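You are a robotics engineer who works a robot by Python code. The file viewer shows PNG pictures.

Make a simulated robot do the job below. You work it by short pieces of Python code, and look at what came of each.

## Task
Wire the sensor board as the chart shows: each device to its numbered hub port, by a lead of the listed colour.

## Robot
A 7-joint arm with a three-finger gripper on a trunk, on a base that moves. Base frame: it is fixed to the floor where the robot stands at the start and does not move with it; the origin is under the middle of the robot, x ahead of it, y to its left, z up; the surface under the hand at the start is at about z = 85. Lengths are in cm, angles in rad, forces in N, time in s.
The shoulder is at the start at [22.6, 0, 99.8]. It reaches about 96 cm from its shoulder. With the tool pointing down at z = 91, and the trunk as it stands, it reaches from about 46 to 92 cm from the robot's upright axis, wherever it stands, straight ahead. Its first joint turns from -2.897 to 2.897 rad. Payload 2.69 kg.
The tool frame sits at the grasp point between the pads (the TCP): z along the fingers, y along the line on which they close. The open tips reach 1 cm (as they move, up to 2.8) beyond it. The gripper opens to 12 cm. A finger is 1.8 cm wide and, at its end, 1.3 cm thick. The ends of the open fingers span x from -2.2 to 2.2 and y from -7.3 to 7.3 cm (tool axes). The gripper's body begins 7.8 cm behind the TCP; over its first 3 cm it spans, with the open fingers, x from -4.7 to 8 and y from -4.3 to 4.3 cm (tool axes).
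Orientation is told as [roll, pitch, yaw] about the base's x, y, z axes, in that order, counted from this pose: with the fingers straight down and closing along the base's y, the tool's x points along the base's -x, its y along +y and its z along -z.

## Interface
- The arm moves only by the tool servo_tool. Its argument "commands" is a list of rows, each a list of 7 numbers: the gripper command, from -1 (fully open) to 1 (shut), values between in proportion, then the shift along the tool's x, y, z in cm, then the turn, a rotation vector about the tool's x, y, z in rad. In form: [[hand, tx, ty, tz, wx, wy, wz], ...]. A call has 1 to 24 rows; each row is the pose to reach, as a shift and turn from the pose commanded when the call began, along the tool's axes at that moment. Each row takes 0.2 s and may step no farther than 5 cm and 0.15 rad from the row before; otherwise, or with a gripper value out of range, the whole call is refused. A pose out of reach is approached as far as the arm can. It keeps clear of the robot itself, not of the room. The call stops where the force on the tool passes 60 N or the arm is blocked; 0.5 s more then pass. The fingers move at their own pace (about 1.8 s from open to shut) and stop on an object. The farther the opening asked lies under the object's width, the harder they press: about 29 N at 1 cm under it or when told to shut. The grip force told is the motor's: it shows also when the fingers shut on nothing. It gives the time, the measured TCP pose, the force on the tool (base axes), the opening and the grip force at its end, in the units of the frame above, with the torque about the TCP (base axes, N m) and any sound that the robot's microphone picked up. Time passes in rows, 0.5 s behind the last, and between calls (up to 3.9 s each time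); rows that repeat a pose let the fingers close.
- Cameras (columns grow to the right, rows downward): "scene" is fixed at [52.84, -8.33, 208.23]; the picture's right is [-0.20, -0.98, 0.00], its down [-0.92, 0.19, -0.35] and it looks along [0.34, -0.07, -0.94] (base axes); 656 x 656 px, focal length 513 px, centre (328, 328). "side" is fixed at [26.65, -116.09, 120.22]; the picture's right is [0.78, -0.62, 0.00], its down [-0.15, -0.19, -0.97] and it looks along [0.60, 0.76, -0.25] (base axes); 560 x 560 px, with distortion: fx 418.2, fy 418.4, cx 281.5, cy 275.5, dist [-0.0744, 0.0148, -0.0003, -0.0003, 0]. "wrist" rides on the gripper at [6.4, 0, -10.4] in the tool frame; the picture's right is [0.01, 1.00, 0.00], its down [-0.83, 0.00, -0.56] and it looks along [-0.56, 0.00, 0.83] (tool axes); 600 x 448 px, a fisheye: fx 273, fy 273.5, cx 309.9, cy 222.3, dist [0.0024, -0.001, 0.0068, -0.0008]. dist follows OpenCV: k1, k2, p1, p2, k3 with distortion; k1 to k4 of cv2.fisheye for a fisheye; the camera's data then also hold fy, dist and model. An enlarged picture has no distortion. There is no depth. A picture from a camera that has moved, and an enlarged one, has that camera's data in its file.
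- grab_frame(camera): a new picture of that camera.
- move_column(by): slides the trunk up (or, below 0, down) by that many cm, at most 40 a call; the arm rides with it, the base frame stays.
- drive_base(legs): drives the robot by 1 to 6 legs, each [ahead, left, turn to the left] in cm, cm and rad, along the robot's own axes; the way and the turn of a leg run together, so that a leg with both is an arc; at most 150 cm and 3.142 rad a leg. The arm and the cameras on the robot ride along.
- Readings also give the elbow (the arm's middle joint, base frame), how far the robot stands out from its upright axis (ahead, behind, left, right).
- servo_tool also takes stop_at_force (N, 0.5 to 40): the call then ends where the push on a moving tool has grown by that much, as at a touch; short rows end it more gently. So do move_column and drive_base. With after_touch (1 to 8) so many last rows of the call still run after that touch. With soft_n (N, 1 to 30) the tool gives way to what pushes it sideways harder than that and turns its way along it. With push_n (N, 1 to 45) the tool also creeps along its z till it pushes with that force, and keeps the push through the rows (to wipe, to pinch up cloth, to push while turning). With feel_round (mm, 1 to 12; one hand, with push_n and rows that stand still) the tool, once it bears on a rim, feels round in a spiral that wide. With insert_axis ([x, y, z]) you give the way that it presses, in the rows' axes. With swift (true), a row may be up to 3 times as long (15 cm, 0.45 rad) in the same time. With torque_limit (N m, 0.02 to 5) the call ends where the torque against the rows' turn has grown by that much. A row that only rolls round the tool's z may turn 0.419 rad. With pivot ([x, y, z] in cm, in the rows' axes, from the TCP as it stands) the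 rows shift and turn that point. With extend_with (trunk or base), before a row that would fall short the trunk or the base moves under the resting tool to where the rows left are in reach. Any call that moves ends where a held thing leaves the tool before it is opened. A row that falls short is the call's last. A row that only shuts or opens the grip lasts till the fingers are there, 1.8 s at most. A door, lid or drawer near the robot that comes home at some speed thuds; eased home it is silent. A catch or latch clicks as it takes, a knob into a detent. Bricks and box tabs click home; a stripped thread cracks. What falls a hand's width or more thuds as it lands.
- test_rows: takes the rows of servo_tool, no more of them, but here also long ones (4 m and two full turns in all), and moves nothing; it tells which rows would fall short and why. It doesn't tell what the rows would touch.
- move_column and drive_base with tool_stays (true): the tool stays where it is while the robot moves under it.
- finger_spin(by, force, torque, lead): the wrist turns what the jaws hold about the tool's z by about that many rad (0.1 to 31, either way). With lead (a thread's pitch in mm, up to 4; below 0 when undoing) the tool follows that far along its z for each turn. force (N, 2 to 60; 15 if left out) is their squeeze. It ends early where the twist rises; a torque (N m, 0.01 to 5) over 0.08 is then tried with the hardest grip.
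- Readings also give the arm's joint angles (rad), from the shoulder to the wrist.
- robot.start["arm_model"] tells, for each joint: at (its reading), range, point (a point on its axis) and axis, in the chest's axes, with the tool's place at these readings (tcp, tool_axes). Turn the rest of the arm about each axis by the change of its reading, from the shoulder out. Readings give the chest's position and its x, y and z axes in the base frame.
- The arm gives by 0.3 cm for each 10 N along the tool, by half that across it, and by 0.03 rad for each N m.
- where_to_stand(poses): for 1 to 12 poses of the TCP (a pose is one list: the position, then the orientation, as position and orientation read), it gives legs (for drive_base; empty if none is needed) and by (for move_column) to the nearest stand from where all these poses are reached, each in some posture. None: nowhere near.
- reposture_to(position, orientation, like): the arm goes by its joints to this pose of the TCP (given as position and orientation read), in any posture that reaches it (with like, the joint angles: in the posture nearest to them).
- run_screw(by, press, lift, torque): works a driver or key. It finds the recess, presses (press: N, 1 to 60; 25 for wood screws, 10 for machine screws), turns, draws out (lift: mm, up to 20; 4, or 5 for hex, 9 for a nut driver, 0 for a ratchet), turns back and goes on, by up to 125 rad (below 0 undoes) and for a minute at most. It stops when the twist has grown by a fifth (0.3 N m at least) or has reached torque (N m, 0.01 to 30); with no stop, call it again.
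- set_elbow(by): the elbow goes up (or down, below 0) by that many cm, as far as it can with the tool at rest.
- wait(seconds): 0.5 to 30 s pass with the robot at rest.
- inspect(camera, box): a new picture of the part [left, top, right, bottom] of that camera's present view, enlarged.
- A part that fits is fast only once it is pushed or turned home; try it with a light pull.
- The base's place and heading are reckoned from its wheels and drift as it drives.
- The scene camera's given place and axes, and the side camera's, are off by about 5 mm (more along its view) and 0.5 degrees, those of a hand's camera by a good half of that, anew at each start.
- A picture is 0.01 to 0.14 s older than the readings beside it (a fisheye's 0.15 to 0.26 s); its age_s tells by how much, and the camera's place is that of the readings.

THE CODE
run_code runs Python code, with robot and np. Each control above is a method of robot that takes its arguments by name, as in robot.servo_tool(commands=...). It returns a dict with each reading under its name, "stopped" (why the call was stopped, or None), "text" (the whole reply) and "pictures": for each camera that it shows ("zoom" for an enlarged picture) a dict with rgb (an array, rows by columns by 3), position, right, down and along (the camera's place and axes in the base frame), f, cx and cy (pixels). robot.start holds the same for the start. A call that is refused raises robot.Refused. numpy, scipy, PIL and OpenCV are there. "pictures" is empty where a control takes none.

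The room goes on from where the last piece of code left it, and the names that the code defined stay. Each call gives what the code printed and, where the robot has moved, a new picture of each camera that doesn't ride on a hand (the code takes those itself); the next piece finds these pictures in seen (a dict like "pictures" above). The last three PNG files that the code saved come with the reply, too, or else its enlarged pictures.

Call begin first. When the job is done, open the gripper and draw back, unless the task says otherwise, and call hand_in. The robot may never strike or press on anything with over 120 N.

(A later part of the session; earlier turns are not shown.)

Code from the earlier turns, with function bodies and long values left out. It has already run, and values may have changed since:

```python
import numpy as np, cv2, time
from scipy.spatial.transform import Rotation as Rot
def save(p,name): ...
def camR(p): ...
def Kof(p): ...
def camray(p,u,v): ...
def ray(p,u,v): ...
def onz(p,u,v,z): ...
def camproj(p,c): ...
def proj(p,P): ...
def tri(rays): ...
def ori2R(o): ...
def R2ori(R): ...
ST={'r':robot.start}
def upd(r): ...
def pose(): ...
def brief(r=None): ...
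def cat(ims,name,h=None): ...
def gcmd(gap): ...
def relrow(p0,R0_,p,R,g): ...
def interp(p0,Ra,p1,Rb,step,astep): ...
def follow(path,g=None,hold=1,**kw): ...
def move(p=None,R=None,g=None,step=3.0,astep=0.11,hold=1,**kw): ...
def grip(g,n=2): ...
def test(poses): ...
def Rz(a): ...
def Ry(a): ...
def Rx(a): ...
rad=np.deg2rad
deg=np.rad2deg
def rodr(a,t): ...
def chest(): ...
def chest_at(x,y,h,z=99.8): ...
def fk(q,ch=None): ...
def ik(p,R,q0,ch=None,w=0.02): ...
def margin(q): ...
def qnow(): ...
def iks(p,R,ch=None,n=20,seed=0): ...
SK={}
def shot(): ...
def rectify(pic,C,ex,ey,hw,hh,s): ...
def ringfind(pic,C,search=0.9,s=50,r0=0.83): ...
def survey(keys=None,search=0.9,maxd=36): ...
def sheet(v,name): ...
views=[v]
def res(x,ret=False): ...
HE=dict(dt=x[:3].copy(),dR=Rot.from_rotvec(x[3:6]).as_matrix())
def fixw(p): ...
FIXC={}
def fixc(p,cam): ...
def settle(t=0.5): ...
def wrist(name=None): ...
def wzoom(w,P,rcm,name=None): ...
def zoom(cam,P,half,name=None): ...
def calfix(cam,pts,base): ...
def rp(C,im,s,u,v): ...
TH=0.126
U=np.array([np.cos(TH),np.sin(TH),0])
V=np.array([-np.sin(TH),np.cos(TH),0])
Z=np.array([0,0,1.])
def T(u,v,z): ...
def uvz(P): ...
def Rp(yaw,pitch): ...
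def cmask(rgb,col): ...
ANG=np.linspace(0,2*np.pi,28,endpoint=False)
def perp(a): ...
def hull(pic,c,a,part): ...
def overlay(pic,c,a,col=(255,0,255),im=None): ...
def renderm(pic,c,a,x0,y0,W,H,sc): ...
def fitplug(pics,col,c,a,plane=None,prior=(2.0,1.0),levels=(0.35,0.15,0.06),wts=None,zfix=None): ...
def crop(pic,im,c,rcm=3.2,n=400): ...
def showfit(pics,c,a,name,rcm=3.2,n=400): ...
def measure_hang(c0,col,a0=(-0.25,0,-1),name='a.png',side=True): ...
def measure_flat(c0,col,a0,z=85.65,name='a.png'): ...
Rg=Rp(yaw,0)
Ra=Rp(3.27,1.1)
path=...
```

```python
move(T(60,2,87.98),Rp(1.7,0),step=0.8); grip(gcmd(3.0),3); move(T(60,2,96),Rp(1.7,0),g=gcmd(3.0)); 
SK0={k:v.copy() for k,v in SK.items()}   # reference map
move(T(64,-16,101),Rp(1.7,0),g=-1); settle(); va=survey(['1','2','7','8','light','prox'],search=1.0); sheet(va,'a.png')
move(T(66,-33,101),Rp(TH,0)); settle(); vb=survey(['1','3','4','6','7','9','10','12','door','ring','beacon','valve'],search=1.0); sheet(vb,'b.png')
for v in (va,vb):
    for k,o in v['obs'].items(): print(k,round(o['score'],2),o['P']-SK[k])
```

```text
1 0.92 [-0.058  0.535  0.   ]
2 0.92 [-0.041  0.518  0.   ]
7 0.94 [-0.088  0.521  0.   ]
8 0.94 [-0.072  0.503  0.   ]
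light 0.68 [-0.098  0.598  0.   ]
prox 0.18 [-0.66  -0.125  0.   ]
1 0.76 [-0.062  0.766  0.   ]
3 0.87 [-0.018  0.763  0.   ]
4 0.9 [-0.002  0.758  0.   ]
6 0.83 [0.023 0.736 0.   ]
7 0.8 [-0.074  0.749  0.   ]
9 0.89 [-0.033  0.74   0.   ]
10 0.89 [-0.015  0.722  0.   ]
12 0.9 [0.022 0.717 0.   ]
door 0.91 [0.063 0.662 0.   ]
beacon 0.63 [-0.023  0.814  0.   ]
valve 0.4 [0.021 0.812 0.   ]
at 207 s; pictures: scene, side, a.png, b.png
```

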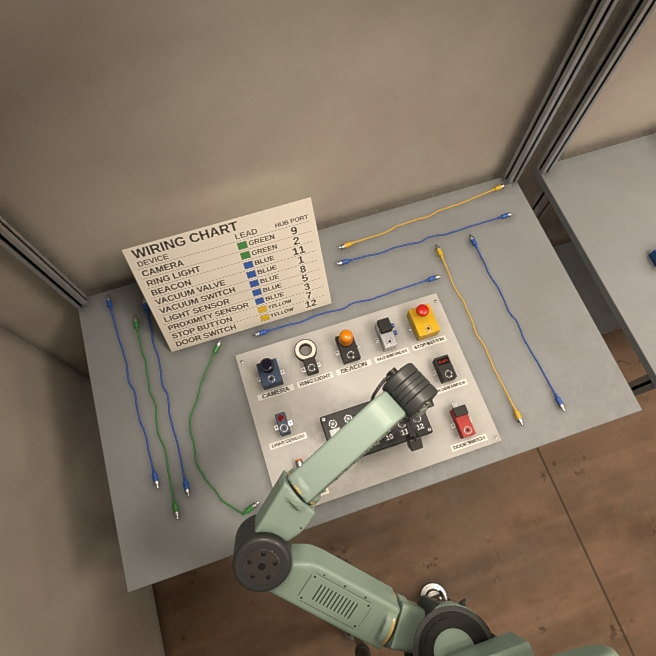

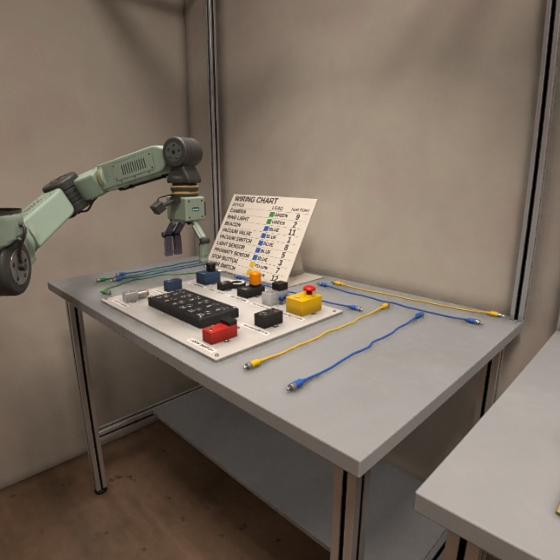

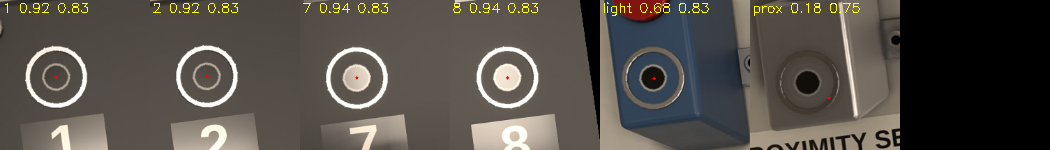

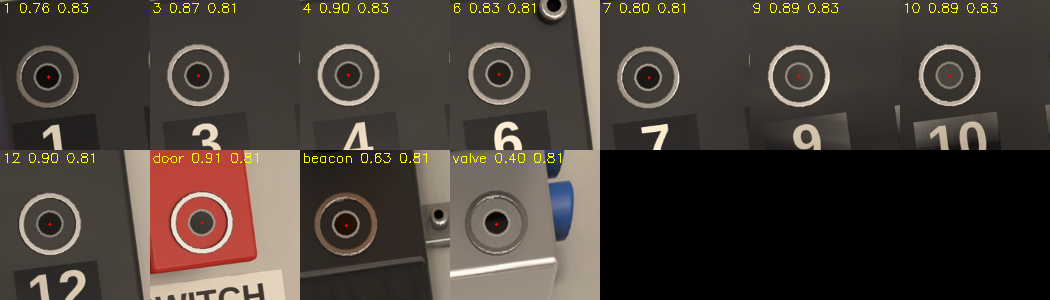

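```python
lib8=r'''
FR={'a':0.0,'t':np.zeros(3)}
FIXC0={k:(v[0].copy(),v[1].copy()) for k,v in FIXC.items()}
def setframe(a,t):
    global TH,U,V
    FR['a']=a; FR['t']=np.array(t,float); TH=0.126+a
    U=np.array([np.cos(TH),np.sin(TH),0]); V=np.array([-np.sin(TH),np.cos(TH),0])
    for k in SK0: SK[k]=Rz(a)@SK0[k]+FR['t']
    for k in FIXC0: FIXC[k]=(Rz(a)@FIXC0[k][0]+FR['t'],Rz(a)@FIXC0[k][1])
def T(u,v,z): return U*u+V*v+Z*z+FR['t']
def Td(u,v,z): return U*u+V*v+Z*z
def uvz(P):
    P=np.array(P)-FR['t']; return np.array([P@U,P@V,P[2]])
def uvd(P): return np.array([P@U,P@V,P[2]])
def register(vs,minscore=0.62):
    num=den=0; cs=[]
    for v in vs:
        ks=[k for k,o in v['obs'].items() if o['score']>minscore and k not in('prox','cam')]
        if not ks: continue
        A=np.array([SK0[k][:2] for k in ks]); B=np.array([v['obs'][k]['P'][:2] for k in ks]); a=A-A.mean(0); b=B-B.mean(0)
        num+=np.sum(a[:,0]*b[:,1]-a[:,1]*b[:,0]); den+=np.sum(a*b); cs.append((A.mean(0),B.mean(0)))
    an=np.arctan2(num,den); ts=[b-Rz(an)[:2,:2]@a for a,b in cs]; t=np.mean(ts,0)
    setframe(an,[t[0],t[1],0]); print('frame',an,t,'spread',np.std(ts,0))
def topview(pic,u,v,z,hw,hh,s,name=None,grid=1.0):
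    im=rectify(pic,T(u,v,z),-V,-U,hw,hh,s); H,W=im.shape[:2]
    for vv in np.arange(np.ceil((v-hw)/grid)*grid,v+hw,grid):
        x=int(round((W-1)/2-(vv-v)*s)); cv2.line(im,(x,0),(x,8),(255,0,0),1); cv2.putText(im,'%g'%vv,(x-10,20),0,0.35,(255,0,0),1)
    for uu in np.arange(np.ceil((u-hh)/grid)*grid,u+hh,grid):
        y=int(round((H-1)/2-(uu-u)*s)); cv2.line(im,(0,y),(8,y),(255,0,0),1); cv2.putText(im,'%g'%uu,(10,y+4),0,0.35,(255,0,0),1)
    if name: save(im,name)
    return im
'''
open('lib8.py','w').write(lib8); exec(lib8)
register([va,vb])
allv=views+[va,vb]
print(np.mean([v['R'].T@(v['w']['position']-v['p']) for v in views],0),np.std([v['R'].T@(v['w']['position']-v['p']) for v in views],0))
CT_R=Rot.from_matrix([v['R'].T@camR(v['w']) for v in views]).mean().as_matrix(); CT_p=np.mean([v['R'].T@(v['w']['position']-v['p']) for v in views],0)
CT_p=CT_p+CT_R@HE['dt']; CT_R=CT_R@HE['dR']; print(CT_p,CT_R)
ims=[]
move(T(62,-58,96),Rp(TH,0)); settle(); w=wrist(); z=wzoom(w,T(57,-58.4,85.8),6.5); ims.append(topview(z,57,-58.4,85.8,4,5,60))
move(T(62,-30,100),Rp(TH,0)); move(T(62,-5,96),Rp(TH,0)); settle(); w=wrist(); z=wzoom(w,T(57,-4.4,85.8),6.5); ims.append(topview(z,57,-4.4,85.8,4,5,60))
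move(T(59,1,96),Rp(TH,0)); settle(); w=wrist(); z=wzoom(w,T(57,-4.4,85.8),6.5); ims.append(topview(z,57,-4.4,85.8,4,5,60))
cat(ims,'a.png')
```

```text
frame 0.0044285666825523515 [-0.123  0.321] spread [0.003 0.101]
[  6.427  -0.038 -10.36 ] [0.07  0.095 0.066]
[  6.276  -0.229 -10.323] [[ 0.01  -0.832 -0.554]
 [ 1.     0.011  0.001]
 [ 0.005 -0.554  0.832]]
at 217 s; pictures: scene, side, a.png
```

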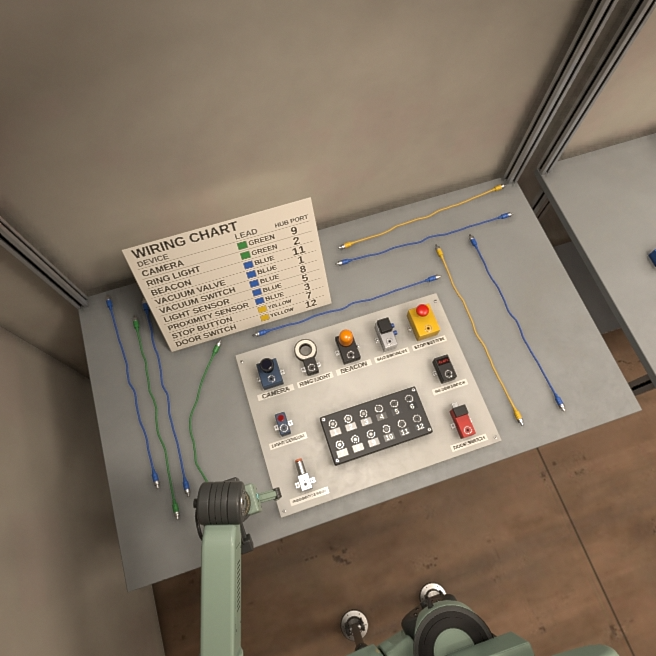

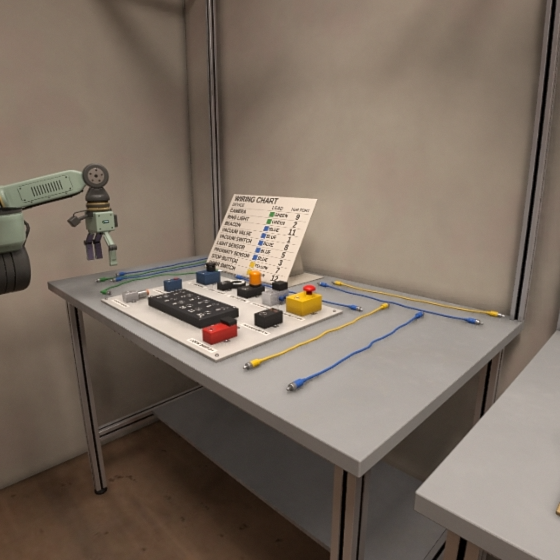

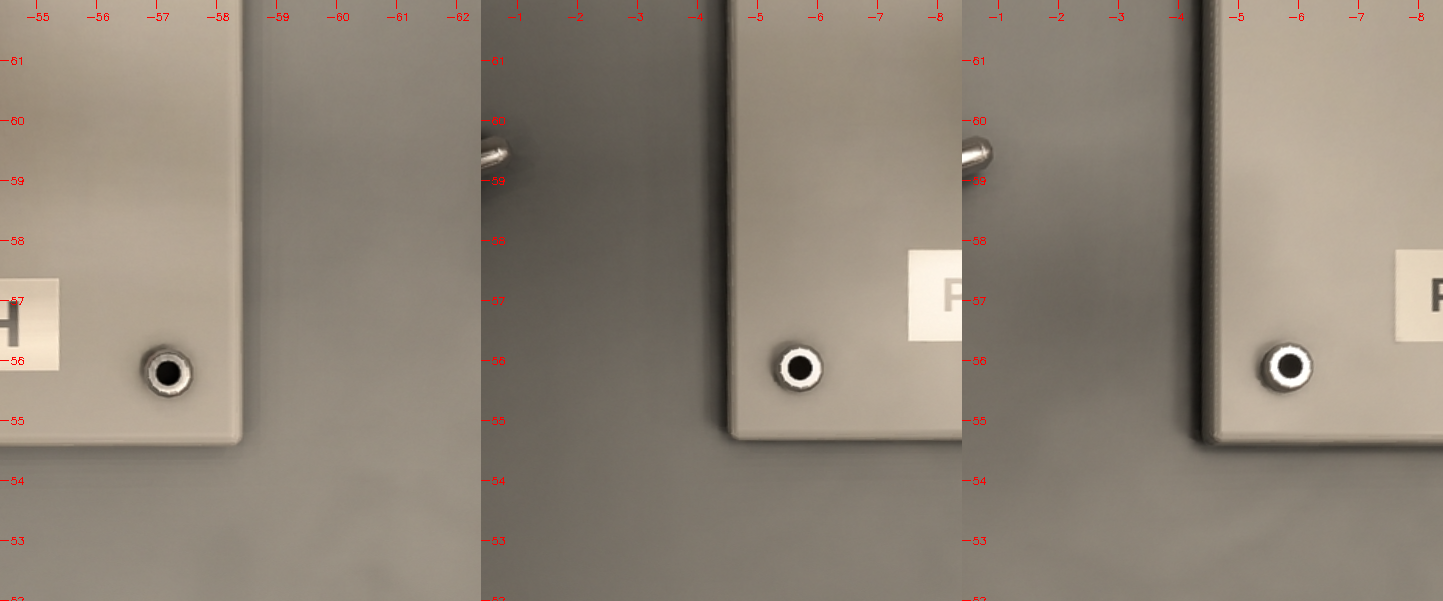

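```python
lib9=r'''
VL,VR=-4.47,-58.43
def upd(r,cmd=None,blend=0.3):
    if 'position' not in r: return r
    ST['r']=r; pm,Rm=pose()
    if cmd is None or r['stopped'] or 'out of reach' in r['text']: ST['cmd']=(pm,Rm)
    else:
        p,R=cmd
        if np.linalg.norm(r['force'])<2.2:
            if np.linalg.norm(pm-p)>0.6: blend=1.0
            p=p+blend*(pm-p); R=R@Rot.from_rotvec(blend*Rot.from_matrix(R.T@Rm).as_rotvec()).as_matrix()
        ST['cmd']=(p,R)
    return r
def cmdp(): return ST['cmd'][0].copy(),ST['cmd'][1].copy()
def settle(t=0.5): return upd(robot.wait(seconds=t),cmdp(),0.15)
def grip(g,n=2):
    ST['g']=g
    return upd(robot.servo_tool(commands=[[g,0,0,0,0,0,0]]*n),cmdp(),0.15)
def follow(path,g=None,hold=1,**kw):
    if g is not None: ST['g']=g
    r=None; i=0
    while i<len(path):
        p0,Ra=cmdp(); ch=path[i:i+22]
        while len(ch)>1 and sum(np.linalg.norm(Rot.from_matrix(a[1].T@b[1]).as_rotvec()) for a,b in zip([(p0,Ra)]+ch[:-1],ch))>2.8: ch=ch[:-1]
        i+=len(ch)
        full=interp(p0,Ra,ch[0][0],ch[0][1],4.9,0.147)[:-1]+ch
        rows=[relrow(p0,Ra,p,R,ST['g']) for p,R in full][:24]
        if i>=len(path) and len(rows)+hold<=24: rows+=[rows[-1]]*hold
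        r=upd(robot.servo_tool(commands=rows,**kw),ch[-1],0.2)
        if r['stopped']: print('STOPPED',r['stopped']); return r
        if 'out of reach' in r['text']: print('SHORT',r['text']); r['stopped']='short'; return r
    return r
def move(p=None,R=None,g=None,step=3.0,astep=0.11,hold=1,**kw):
    p0,Ra=cmdp(); p=p0 if p is None else np.array(p,float); R=Ra if R is None else R
    return follow(interp(p0,Ra,p,R,step,astep),g,hold,**kw)
def via(ps,step=2.0,astep=0.1,g=None,**kw):
    p0,Ra=cmdp(); path=[]
    for p,R in ps: path+=interp(p0,Ra,np.array(p,float),R,step,astep); p0,Ra=np.array(p,float),R
    return follow(path,g,**kw)
def test(poses):
    p0,Ra=cmdp()
    return robot.test_rows(commands=[relrow(p0,Ra,p,R,ST['g']) for p,R in poses])
def intool(pic):
    q=dict(pic); q['position']=CT_p; q['right'],q['down'],q['along']=CT_R[:,0],CT_R[:,1],CT_R[:,2]; return q
def atcmd(pic):
    """picture with the camera pose from the filtered tool position and the read orientation"""
    p=cmdp()[0]; Rc=camR(pic); Rt=Rc@CT_R.T; q=dict(pic)
    q['position']=0.6*(p+Rt@CT_p)+0.4*np.array(pic['position']); return q
HBOX=[255,110,375,230]
def inhand(col,c0,a0,name=None,levels=(0.5,0.3,0.15,0.06),prior=(0.5,0.3)):
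    z=intool(robot.inspect(camera='wrist',box=HBOX)['pictures']['zoom'])
    c,a,io=fitplug([z],col,c0,a0,plane=(np.zeros(3),np.array([0,1.,0]),1.0),levels=levels,prior=prior)
    im=overlay(z,c,a)
    if name: save(im,name)
    print('inhand c',c,'theta',round(deg(np.arctan2(a[0],a[2])),1),'ay',round(deg(a[1]),1),'tip',c+2.3*a,io); return c,a,im,z
def yawof(R): return np.arctan2(-R[1,0],-R[0,0])
'''
open('lib9.py','w').write(lib9); exec(lib9)
ST['cmd']=pose()
move(T(59,1,95),Rp(1.9,0),g=gcmd(6)); settle()
c,a,_=measure_flat(T(58.7,1.2,85.65),'g',Td(0.4,-1,0))
yaw=np.arctan2(-a[1],-a[0]); Rg=Rp(yaw,0); print(yaw)
Pg=c-Rg[:,0]*1.05
move([Pg[0],Pg[1],90.5],Rg,g=gcmd(2.8)); settle()
c,a,_=measure_flat(c,'g',a,name='b.png')
```

```text
flat [58.114  9.169 85.651] [ 0.412 -0.911 -0.006] uv [58.892  1.199 85.651] [0.85]
1.9958628522080801
flat [58.016  9.373 85.651] [ 0.415 -0.91  -0.006] uv [58.822  1.414 85.651] [0.84]
at 222 s; pictures: scene, side, a.png, b.png
```

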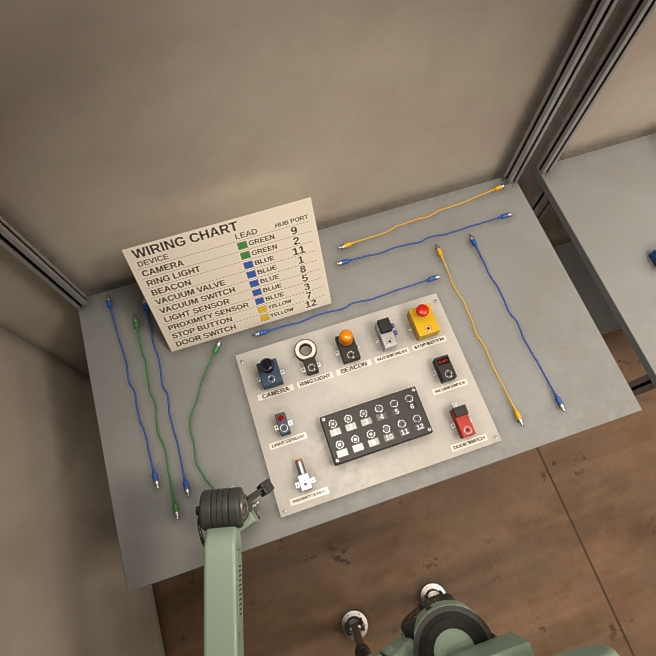

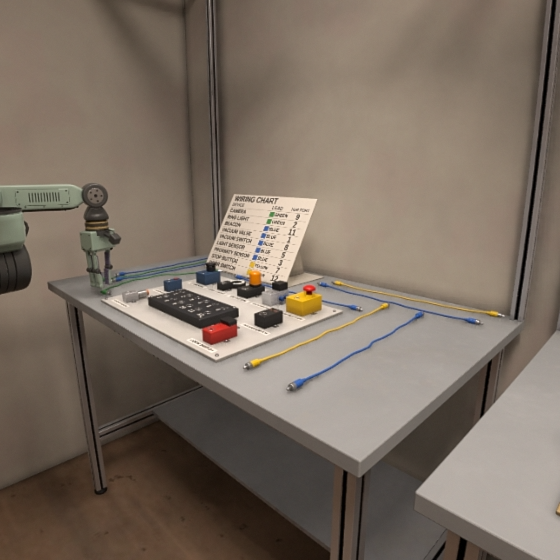

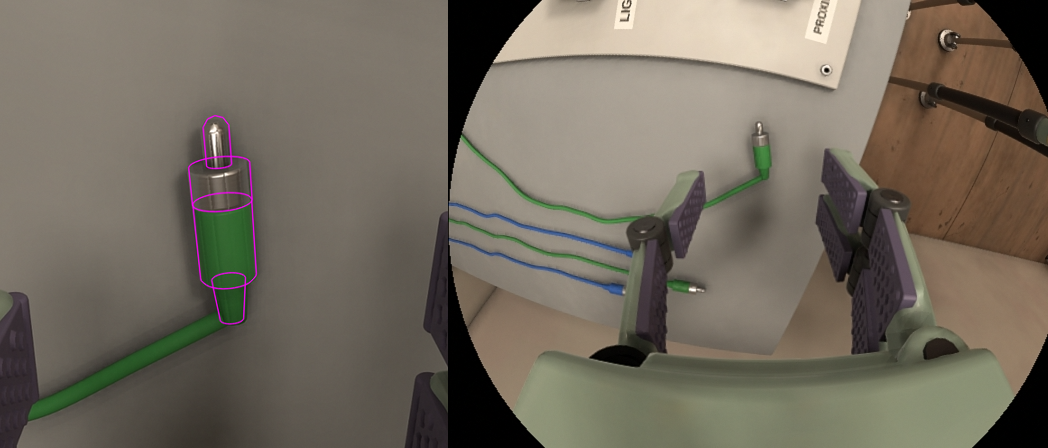

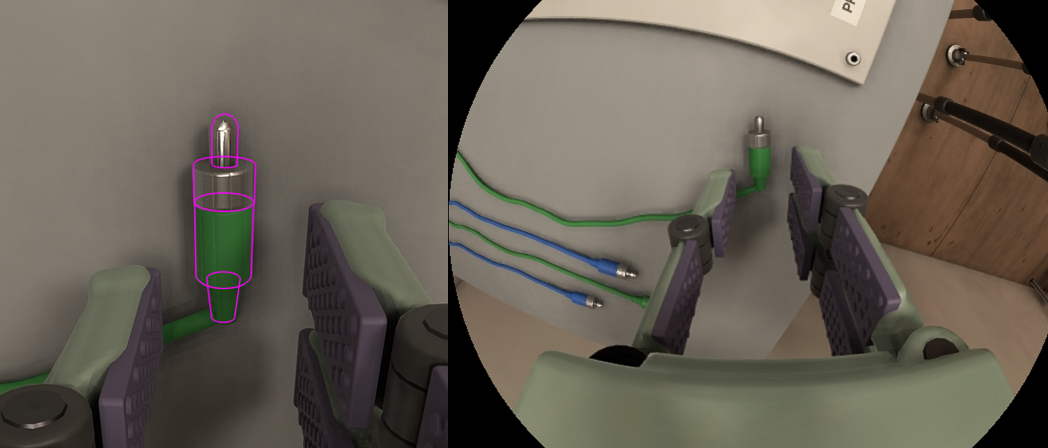

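```python
def touch(P,R,zexp):
    move(P+[0,0,zexp+2.8+3],R,g=gcmd(1.4)); move(P+[0,0,zexp+2.8+0.7],R,step=1.0); settle()
    p0=cmdp()[0]
    r=upd(robot.servo_tool(commands=[[ST['g'],0,0,0.07*i,0,0,0] for i in range(1,23)],stop_at_force=3)); z1=r['position'][2]; s=r['stopped']
    r=upd(robot.wait(seconds=0.5)); print('touch',z1-2.8,r['position'][2]-2.8,r['mean force'],s and s[:18],'start',p0[2]-2.8)
    move(P+[0,0,zexp+2.8+6],R)
move(cmdp()[0]+[0,0,6])
touch(T(57.8,-25,0),Rp(1.7,0),85.8)
touch(T(68,-33.3,0),Rp(1.7,0),88.45)
move(T(60,-1,97),Rp(1.7,0))
touch(T(66,0,0),Rp(1.7,0),85.0)
```

```text
touch 85.79 85.75 [0.54, -0.24, 0.23] stopped in row 13: start 86.49
touch 88.15 88.15 [-0.09, 0.59, -0.16] stopped in row 19: start 89.1453
touch 84.96000000000001 84.96000000000001 [0.24, 0.17, 0.6] stopped in row 14: start 85.6787
at 251 s; pictures: scene, side
```

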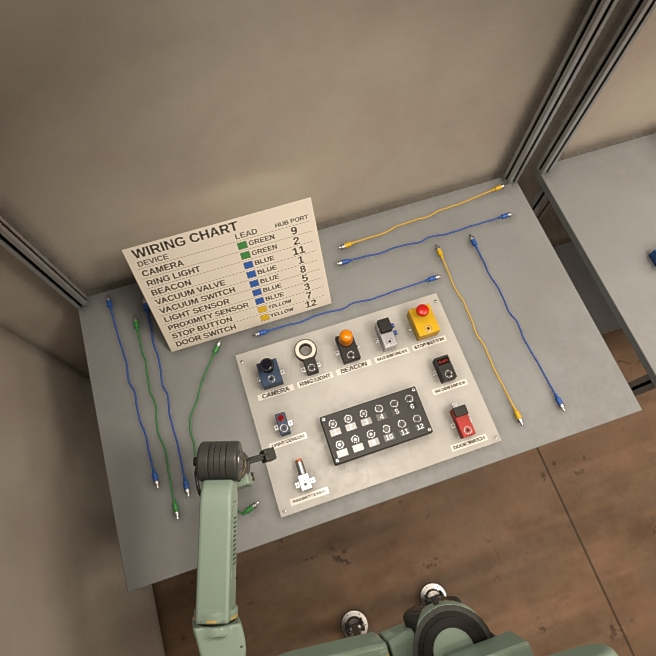

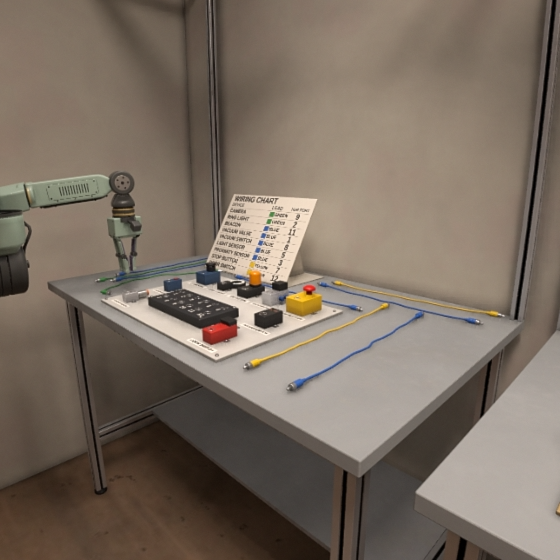

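```python
dz=0.18
HE['dt']=HE['dt']+CT_R.T@np.array([0,0,dz]); CT_p=CT_p+[0,0,dz]
for k in SK0: SK0[k][2]-=dz
for k in FIXC0: FIXC0[k][0][2]-=dz
setframe(FR['a'],FR['t'])
def pads(z,gap,im=None):
    im=z['rgb'].copy() if im is None else im
    for xa,xb,y in [(-0.9,0.9,-gap/2),(0.4,2.2,gap/2),(-2.2,-0.4,gap/2)]:
        P=np.array([[xa,y,-2.0],[xa,y,2.8],[xb,y,2.8],[xb,y,-2.0]]); cv2.polylines(im,[np.round((proj(z,P)-.5)*16).astype(np.int32)],True,(0,255,255),1,cv2.LINE_AA,4)
    return im
move([Pg[0],Pg[1],94],Rg,g=gcmd(2.8));move([Pg[0],Pg[1],90.5],Rg); settle()
c,a,_=measure_flat(c,'g',a,name=None)
yaw=np.arctan2(-a[1],-a[0]); Rg=Rp(yaw,0); Pg=c-Rg[:,0]*1.05
move([Pg[0],Pg[1],87.92],Rg,step=0.8); settle(); brief()
c1,a1,im1,z1=inhand('g',[1.05,0,2.25],[1,0,0]); im1=pads(z1,ST['r']['finger_gap'],im1)
grip(gcmd(1.0),4); brief()
move(cmdp()[0]+[0,0,2],step=0.8); settle(); brief()
c2,a2,im2,z2=inhand('g',[1.05,0,2.25],[1,0,0]); im2=pads(z2,ST['r']['finger_gap'],im2)
cat([im1,im2],'a.png')
```

```text
flat [58.001  9.114 85.65 ] [ 0.415 -0.91  -0.005] uv [58.773  1.159 85.65 ] [0.84]
t 255.7 p [57.46, 10.12, 87.93] o [0.002, 0.0, 1.999] F [0.0, -0.1, 0.0] T [-0.05, 0.05, -0.02] gap 2.75 gf 0.0 stop None
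inhand c [ 0.909 -0.206  2.724] theta 82.1 ay 0.4 tip [ 3.187 -0.189  3.041] [0.88]
t 256.8 p [57.47, 10.12, 87.92] o [0.002, 0.0, 1.999] F [-0.3, -0.2, 0.1] T [-0.01, -0.01, 0.01] gap 1.25 gf 7.7 stop None
t 258.4 p [57.52, 10.12, 89.96] o [0.002, 0.0, 1.999] F [0.2, -0.8, -0.2] T [0.01, 0.01, 0.0] gap 1.25 gf 7.1 stop None
inhand c [0.871 0.03  2.78 ] theta 82.9 ay 0.8 tip [3.154 0.063 3.063] [0.89]
at 258 s; pictures: scene, side, a.png
```

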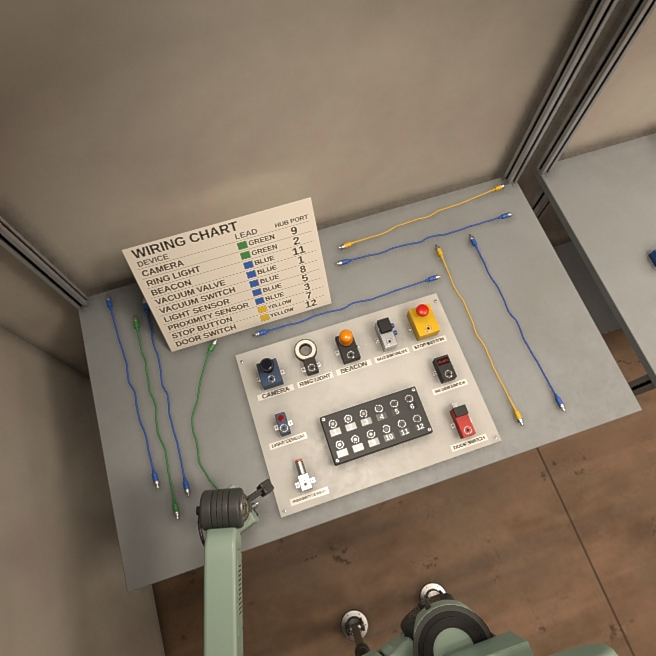

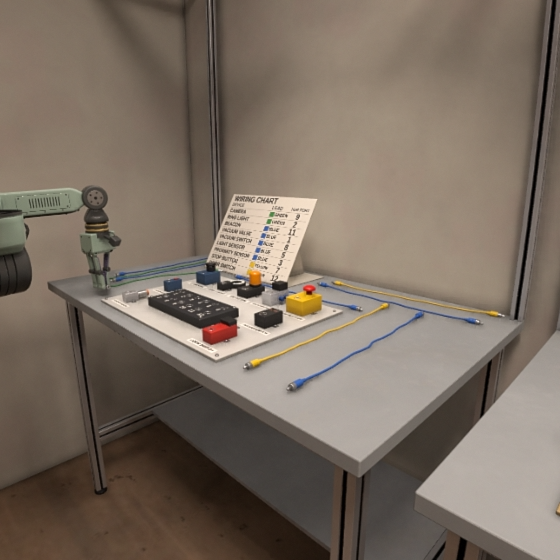

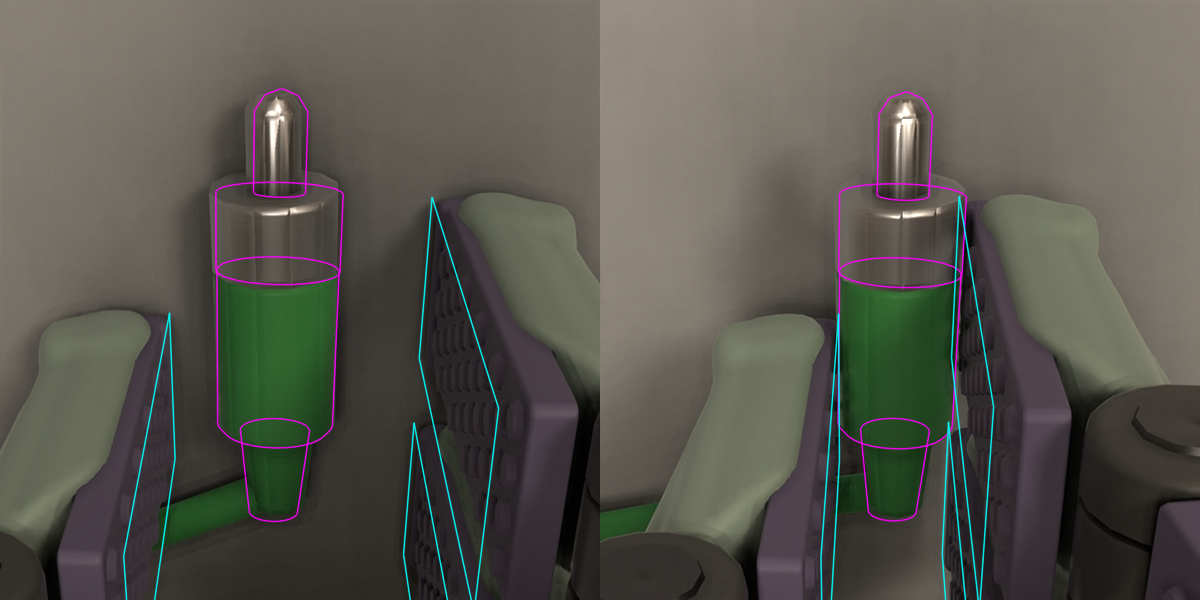

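```python
def pivpose(tipc,n,psi,beta,q,L):
    yaw=np.arctan2(-n[1],-n[0]); R=Rp(yaw,-beta)
    piv=tipc-n*L*np.sin(psi)+Z*L*np.cos(psi)
    return piv-R@q,R
q=np.array([0.55,0,2.27]); L=2.55; n=-V; tipc=T(65,VL+0.27,85.35)
p0,Rq=pivpose(tipc,n,rad(65),rad(25),q,L)
arc=[pivpose(tipc,n,rad(ps),rad(25),q,L) for ps in np.arange(65,29,-2.5)]
print(test([(p0-n*0.8+Z*2,Rq)]+arc[::3])['text'])
via([(p0-n*0.8+Z*2,Rq)],step=1.5,astep=0.07); move(p0-n*0.6,Rq,step=0.5); settle(); brief()
_,_,im1,z1=inhand('g',[1.05,0,2.25],[1,0,0]); w=wrist()
r=follow(interp(*cmdp(),p0,Rq,0.15,0.1)+arc,stop_at_force=15); settle(); brief(); print(ST['r']['mean force'])
c2,a2,im2,z2=inhand('g',[0.9,0,2.55],[np.sin(rad(55)),0,np.cos(rad(55))])
cat([z1,im2],'a.png'); zoom('side',tipc+[0,0,2],25,'b.png');
```

```text
every row is in reach
t 262.2 p [64.63, 7.0, 88.65] o [-0.001, -0.434, 1.702] F [0.3, -1.2, -0.2] T [0.0, -0.01, 0.02] gap 1.31 gf 7.7 stop None
inhand c [0.834 0.042 2.848] theta 82.8 ay 1.6 tip [3.115 0.107 3.136] [0.89]
t 266.9 p [64.73, 5.62, 89.97] o [-0.002, -0.44, 1.7] F [-0.1, 2.4, 1.3] T [0.11, 0.03, 0.03] gap 1.31 gf 7.0 stop None
[-0.29, 2.93, 0.92]
inhand c [0.877 0.028 2.677] theta 57.6 ay -0.2 tip [2.818 0.02  3.91 ] [0.88]
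at 267 s; pictures: scene, side, a.png, b.png
```

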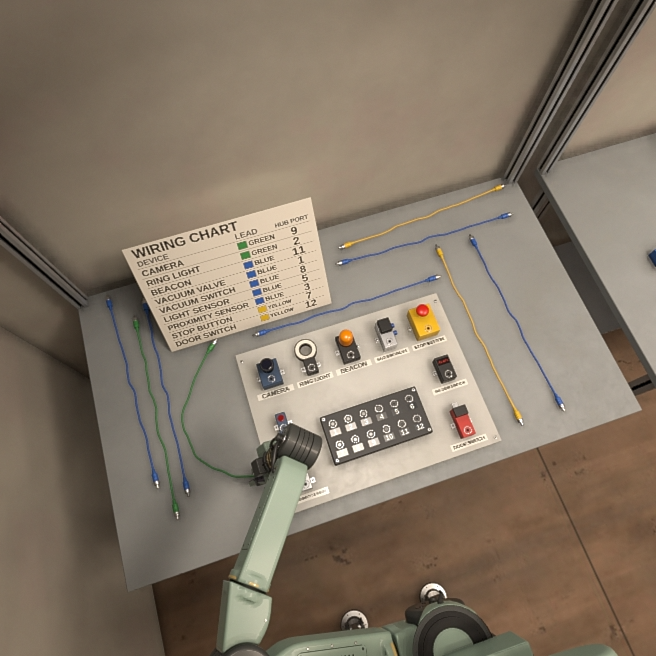

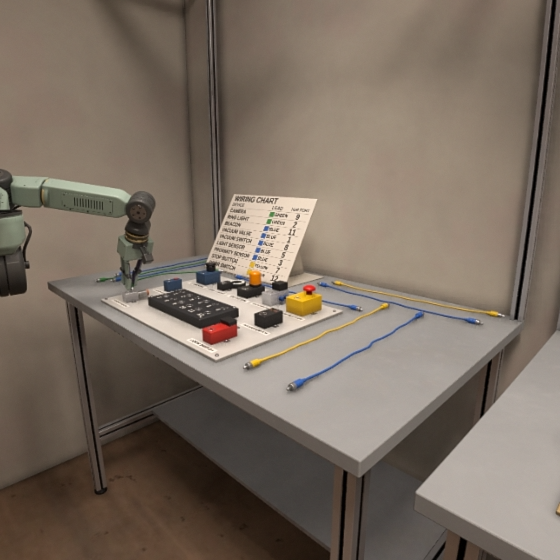

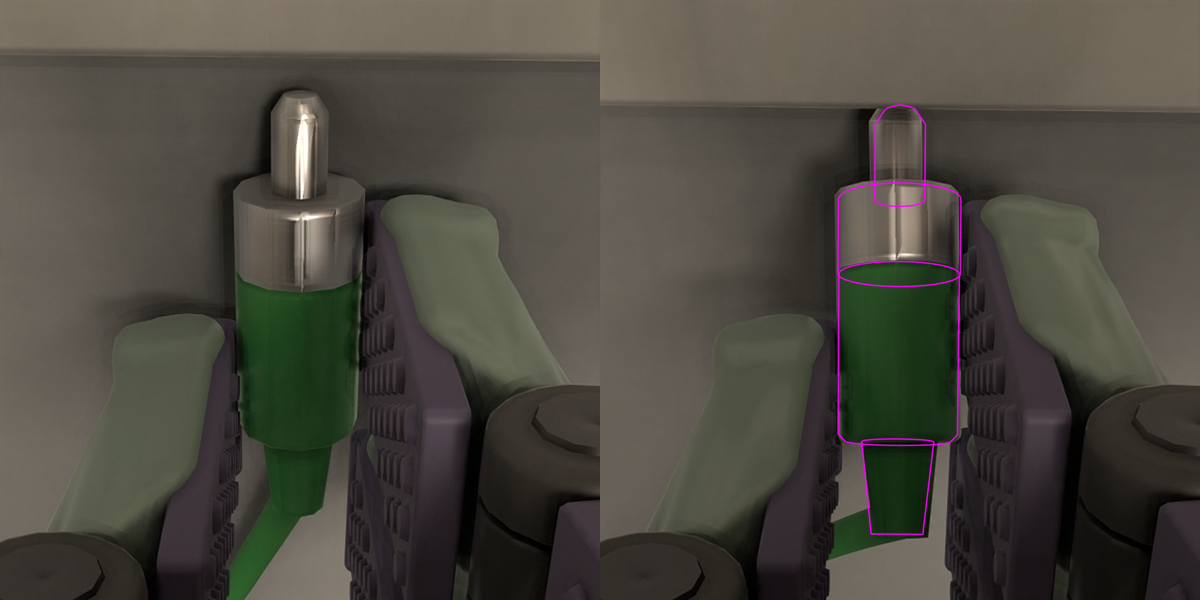

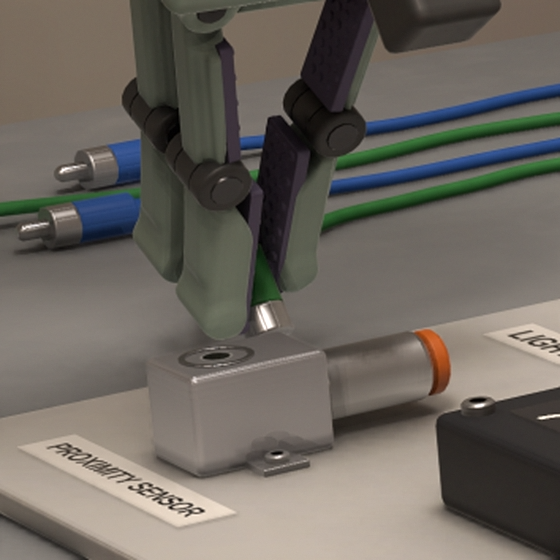

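```python
arc=[pivpose(tipc,n,rad(ps),rad(b),q,L) for ps,b in zip(np.linspace(28,0,16),np.linspace(25,15,16))]
r=follow(arc,stop_at_force=15); settle(); brief(); print(ST['r']['mean force'])
c2,a2,im2,z2=inhand('g',[0.65,0,2.65],[np.sin(rad(15)),0,np.cos(rad(15))])
move(cmdp()[0]-n*0.6,step=0.3); grip(1,3); move(cmdp()[0]+Z*3,step=1); settle(); brief()
c3,a3,im3,z3=inhand('g',c2,a2)
cat([im2,z3],'a.png'); zoom('side',cmdp()[0]+[0,0,-2],25,'b.png');
```

```text
t 271.1 p [64.85, 4.71, 90.15] o [0.0, -0.261, 1.702] F [0.9, 1.2, -0.7] T [-0.01, -0.01, -0.01] gap 1.27 gf 7.9 stop None
[-0.22, 0.94, -0.65]
inhand c [0.766 0.055 2.862] theta 8.0 ay 3.8 tip [1.087 0.208 5.134] [0.87]
t 275.2 p [64.79, 5.33, 93.3] o [0.002, -0.259, 1.702] F [0.2, -0.8, 0.5] T [0.0, -0.01, 0.01] gap 1.27 gf 26.3 stop None
inhand c [0.738 0.054 2.915] theta 7.6 ay 3.4 tip [1.04  0.192 5.191] [0.88]
at 275 s; pictures: scene, side, a.png, b.png
```

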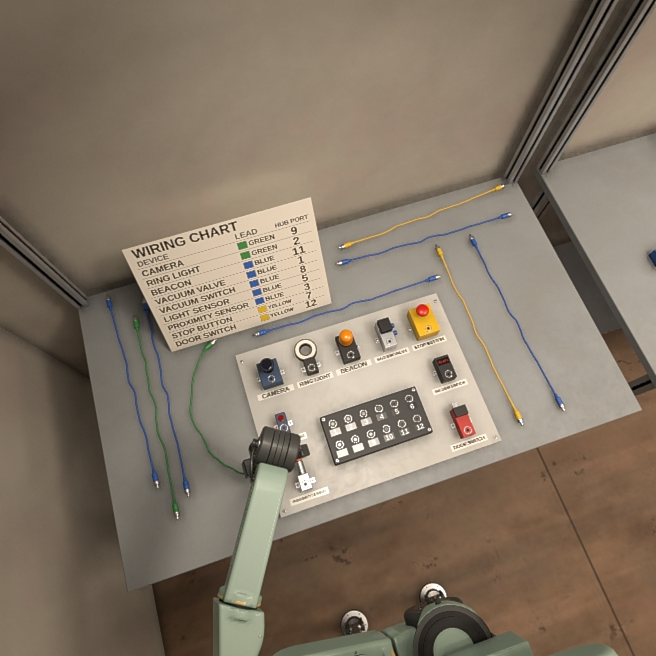

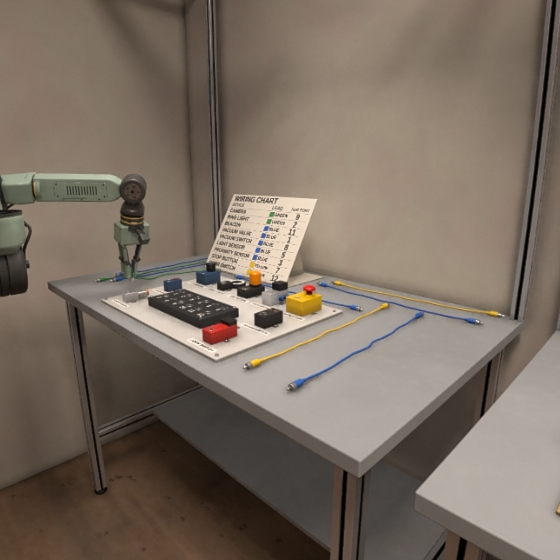

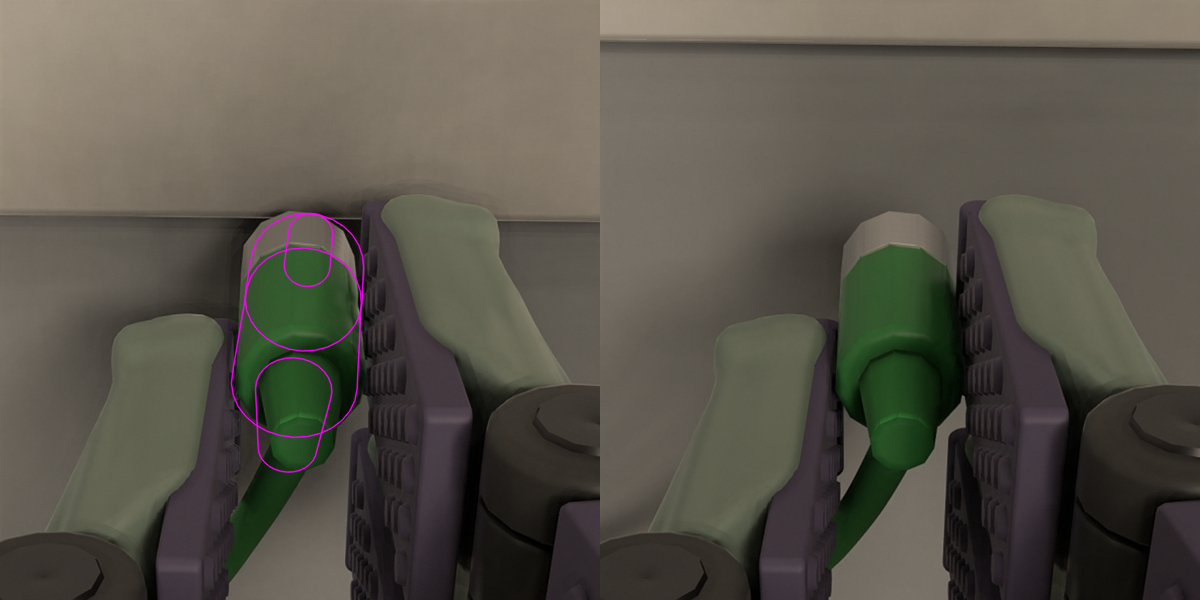

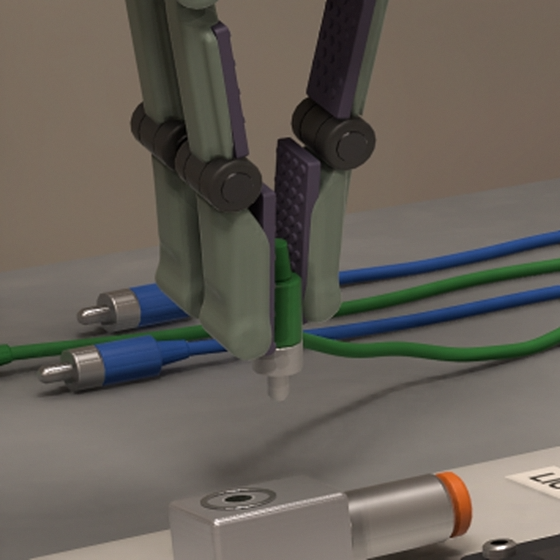

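```python
th=rad(12)
via([(T(66,-4,99),Rp(1.7,-th)),(T(70,-22,99),Rp(0.3,-th)),(T(69,-25.7,96),Rp(-0.43,-th))],step=1.5); settle(1); brief()
p,R=cmdp(); zs=zoom('side',p+R@[0.6,0,2.8],15)
def tool2base(pic_tool): pass
def picintool(pic,p,R):
    q=dict(pic); q['position']=R.T@(np.array(pic['position'])-p); Rc=R.T@camR(pic); q['right'],q['down'],q['along']=Rc[:,0],Rc[:,1],Rc[:,2]; return q
zst=picintool(zs,p,pose()[1])
c3,a3,im3,z3=inhand('g',[0.65,0,2.65],[np.sin(th),0,np.cos(th)])
im=pads(zst,1.27,overlay(zst,c3,a3)); cat([zs,im,im3],'a.png',600)
```

```text
t 282.2 p [71.61, -16.18, 95.92] o [0.005, -0.212, -0.427] F [-0.3, -0.2, -1.1] T [0.0, 0.0, 0.0] gap 1.27 gf 26.4 stop None
inhand c [1.035 0.014 2.208] theta -2.4 ay -0.2 tip [0.938 0.005 4.506] [0.91]
at 282 s; pictures: scene, side, a.png
```

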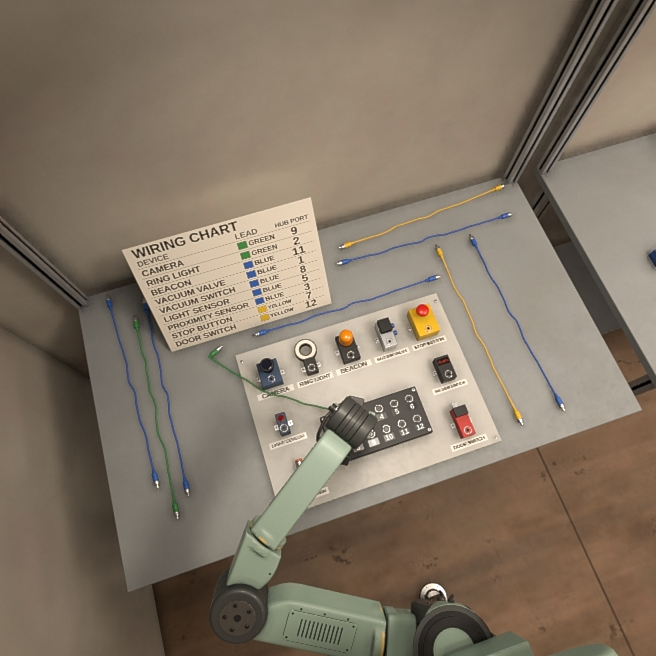

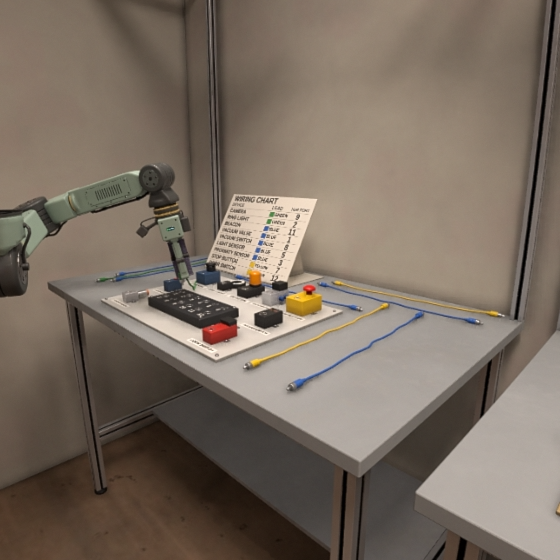

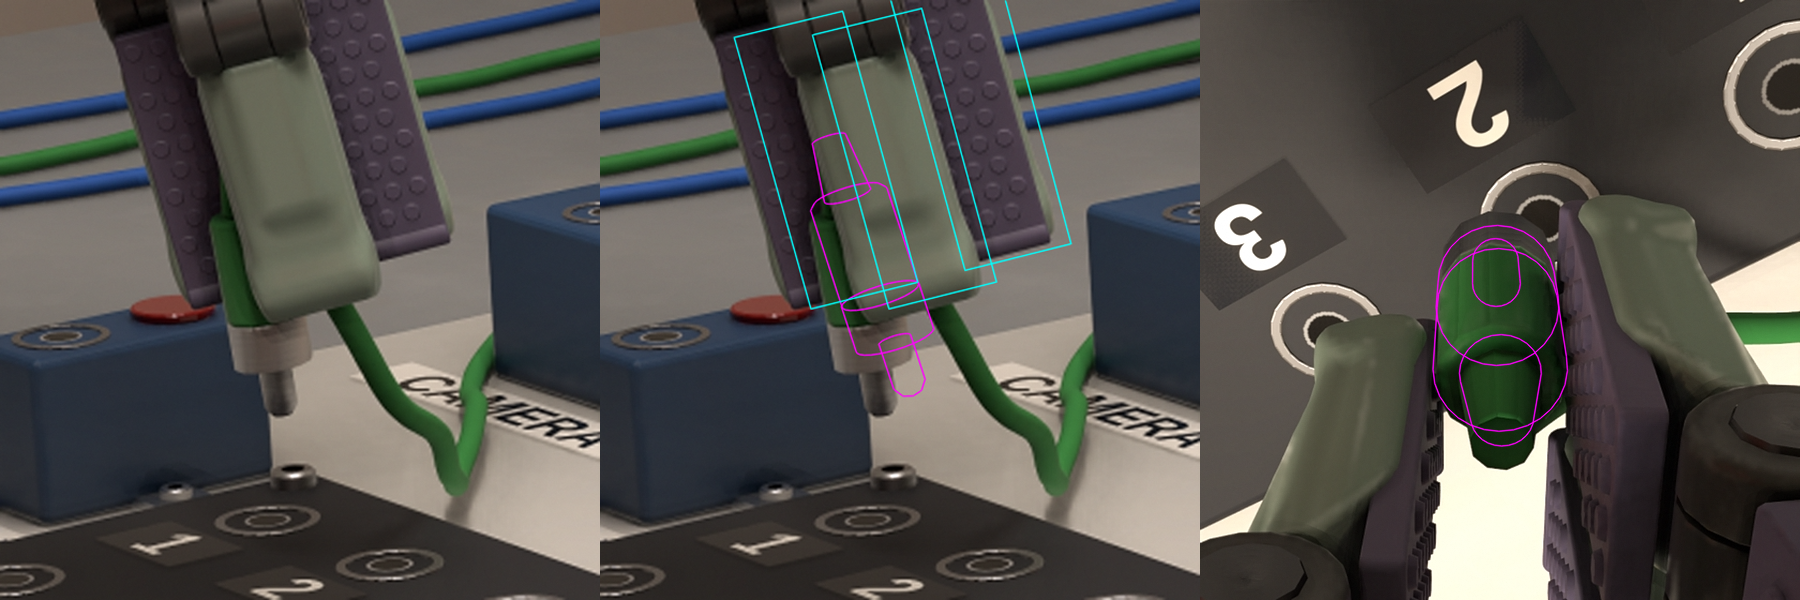

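```python
th=rad(8); tipT=np.array([1.14,0.02,4.74]); aT=np.array([np.sin(th),0,np.cos(th)]); cT=tipT-2.3*aT
Ri=Rp(TH,-th); k='2'
move(SK[k]+Z*2-Ri@tipT,Ri,step=1); move(SK[k]+Z*0.5-Ri@tipT,Ri,step=0.5); settle(); brief()
zz=robot.inspect(camera='wrist',box=[230,100,400,270])['pictures']['zoom']; zt=intool(zz); p,R=cmdp(); R=pose()[1]
im=overlay(zt,cT,aT)
def drawring(zt,im,Pt,R,col=(0,255,0)):
    for r_ in (0.83,0.3):
        C=Pt+r_*(np.outer(np.cos(ANG),R.T@U)+np.outer(np.sin(ANG),R.T@V)); cv2.polylines(im,[np.round((proj(zt,C)-.5)*16).astype(np.int32)],True,col,1,cv2.LINE_AA,4)
    return im
for kk in ['1','2','3','8']: drawring(zt,im,R.T@(SK[kk]-p),R)
zs=zoom('side',SK[k]+Z*1.5,15); cat([zz,im,zs],'a.png',600)
```

```text
t 285.4 p [73.58, -15.97, 93.43] o [0.003, -0.141, 0.126] F [0.6, -0.2, -0.6] T [0.0, 0.0, 0.0] gap 1.27 gf 26.2 stop None
at 285 s; pictures: scene, side, a.png
```

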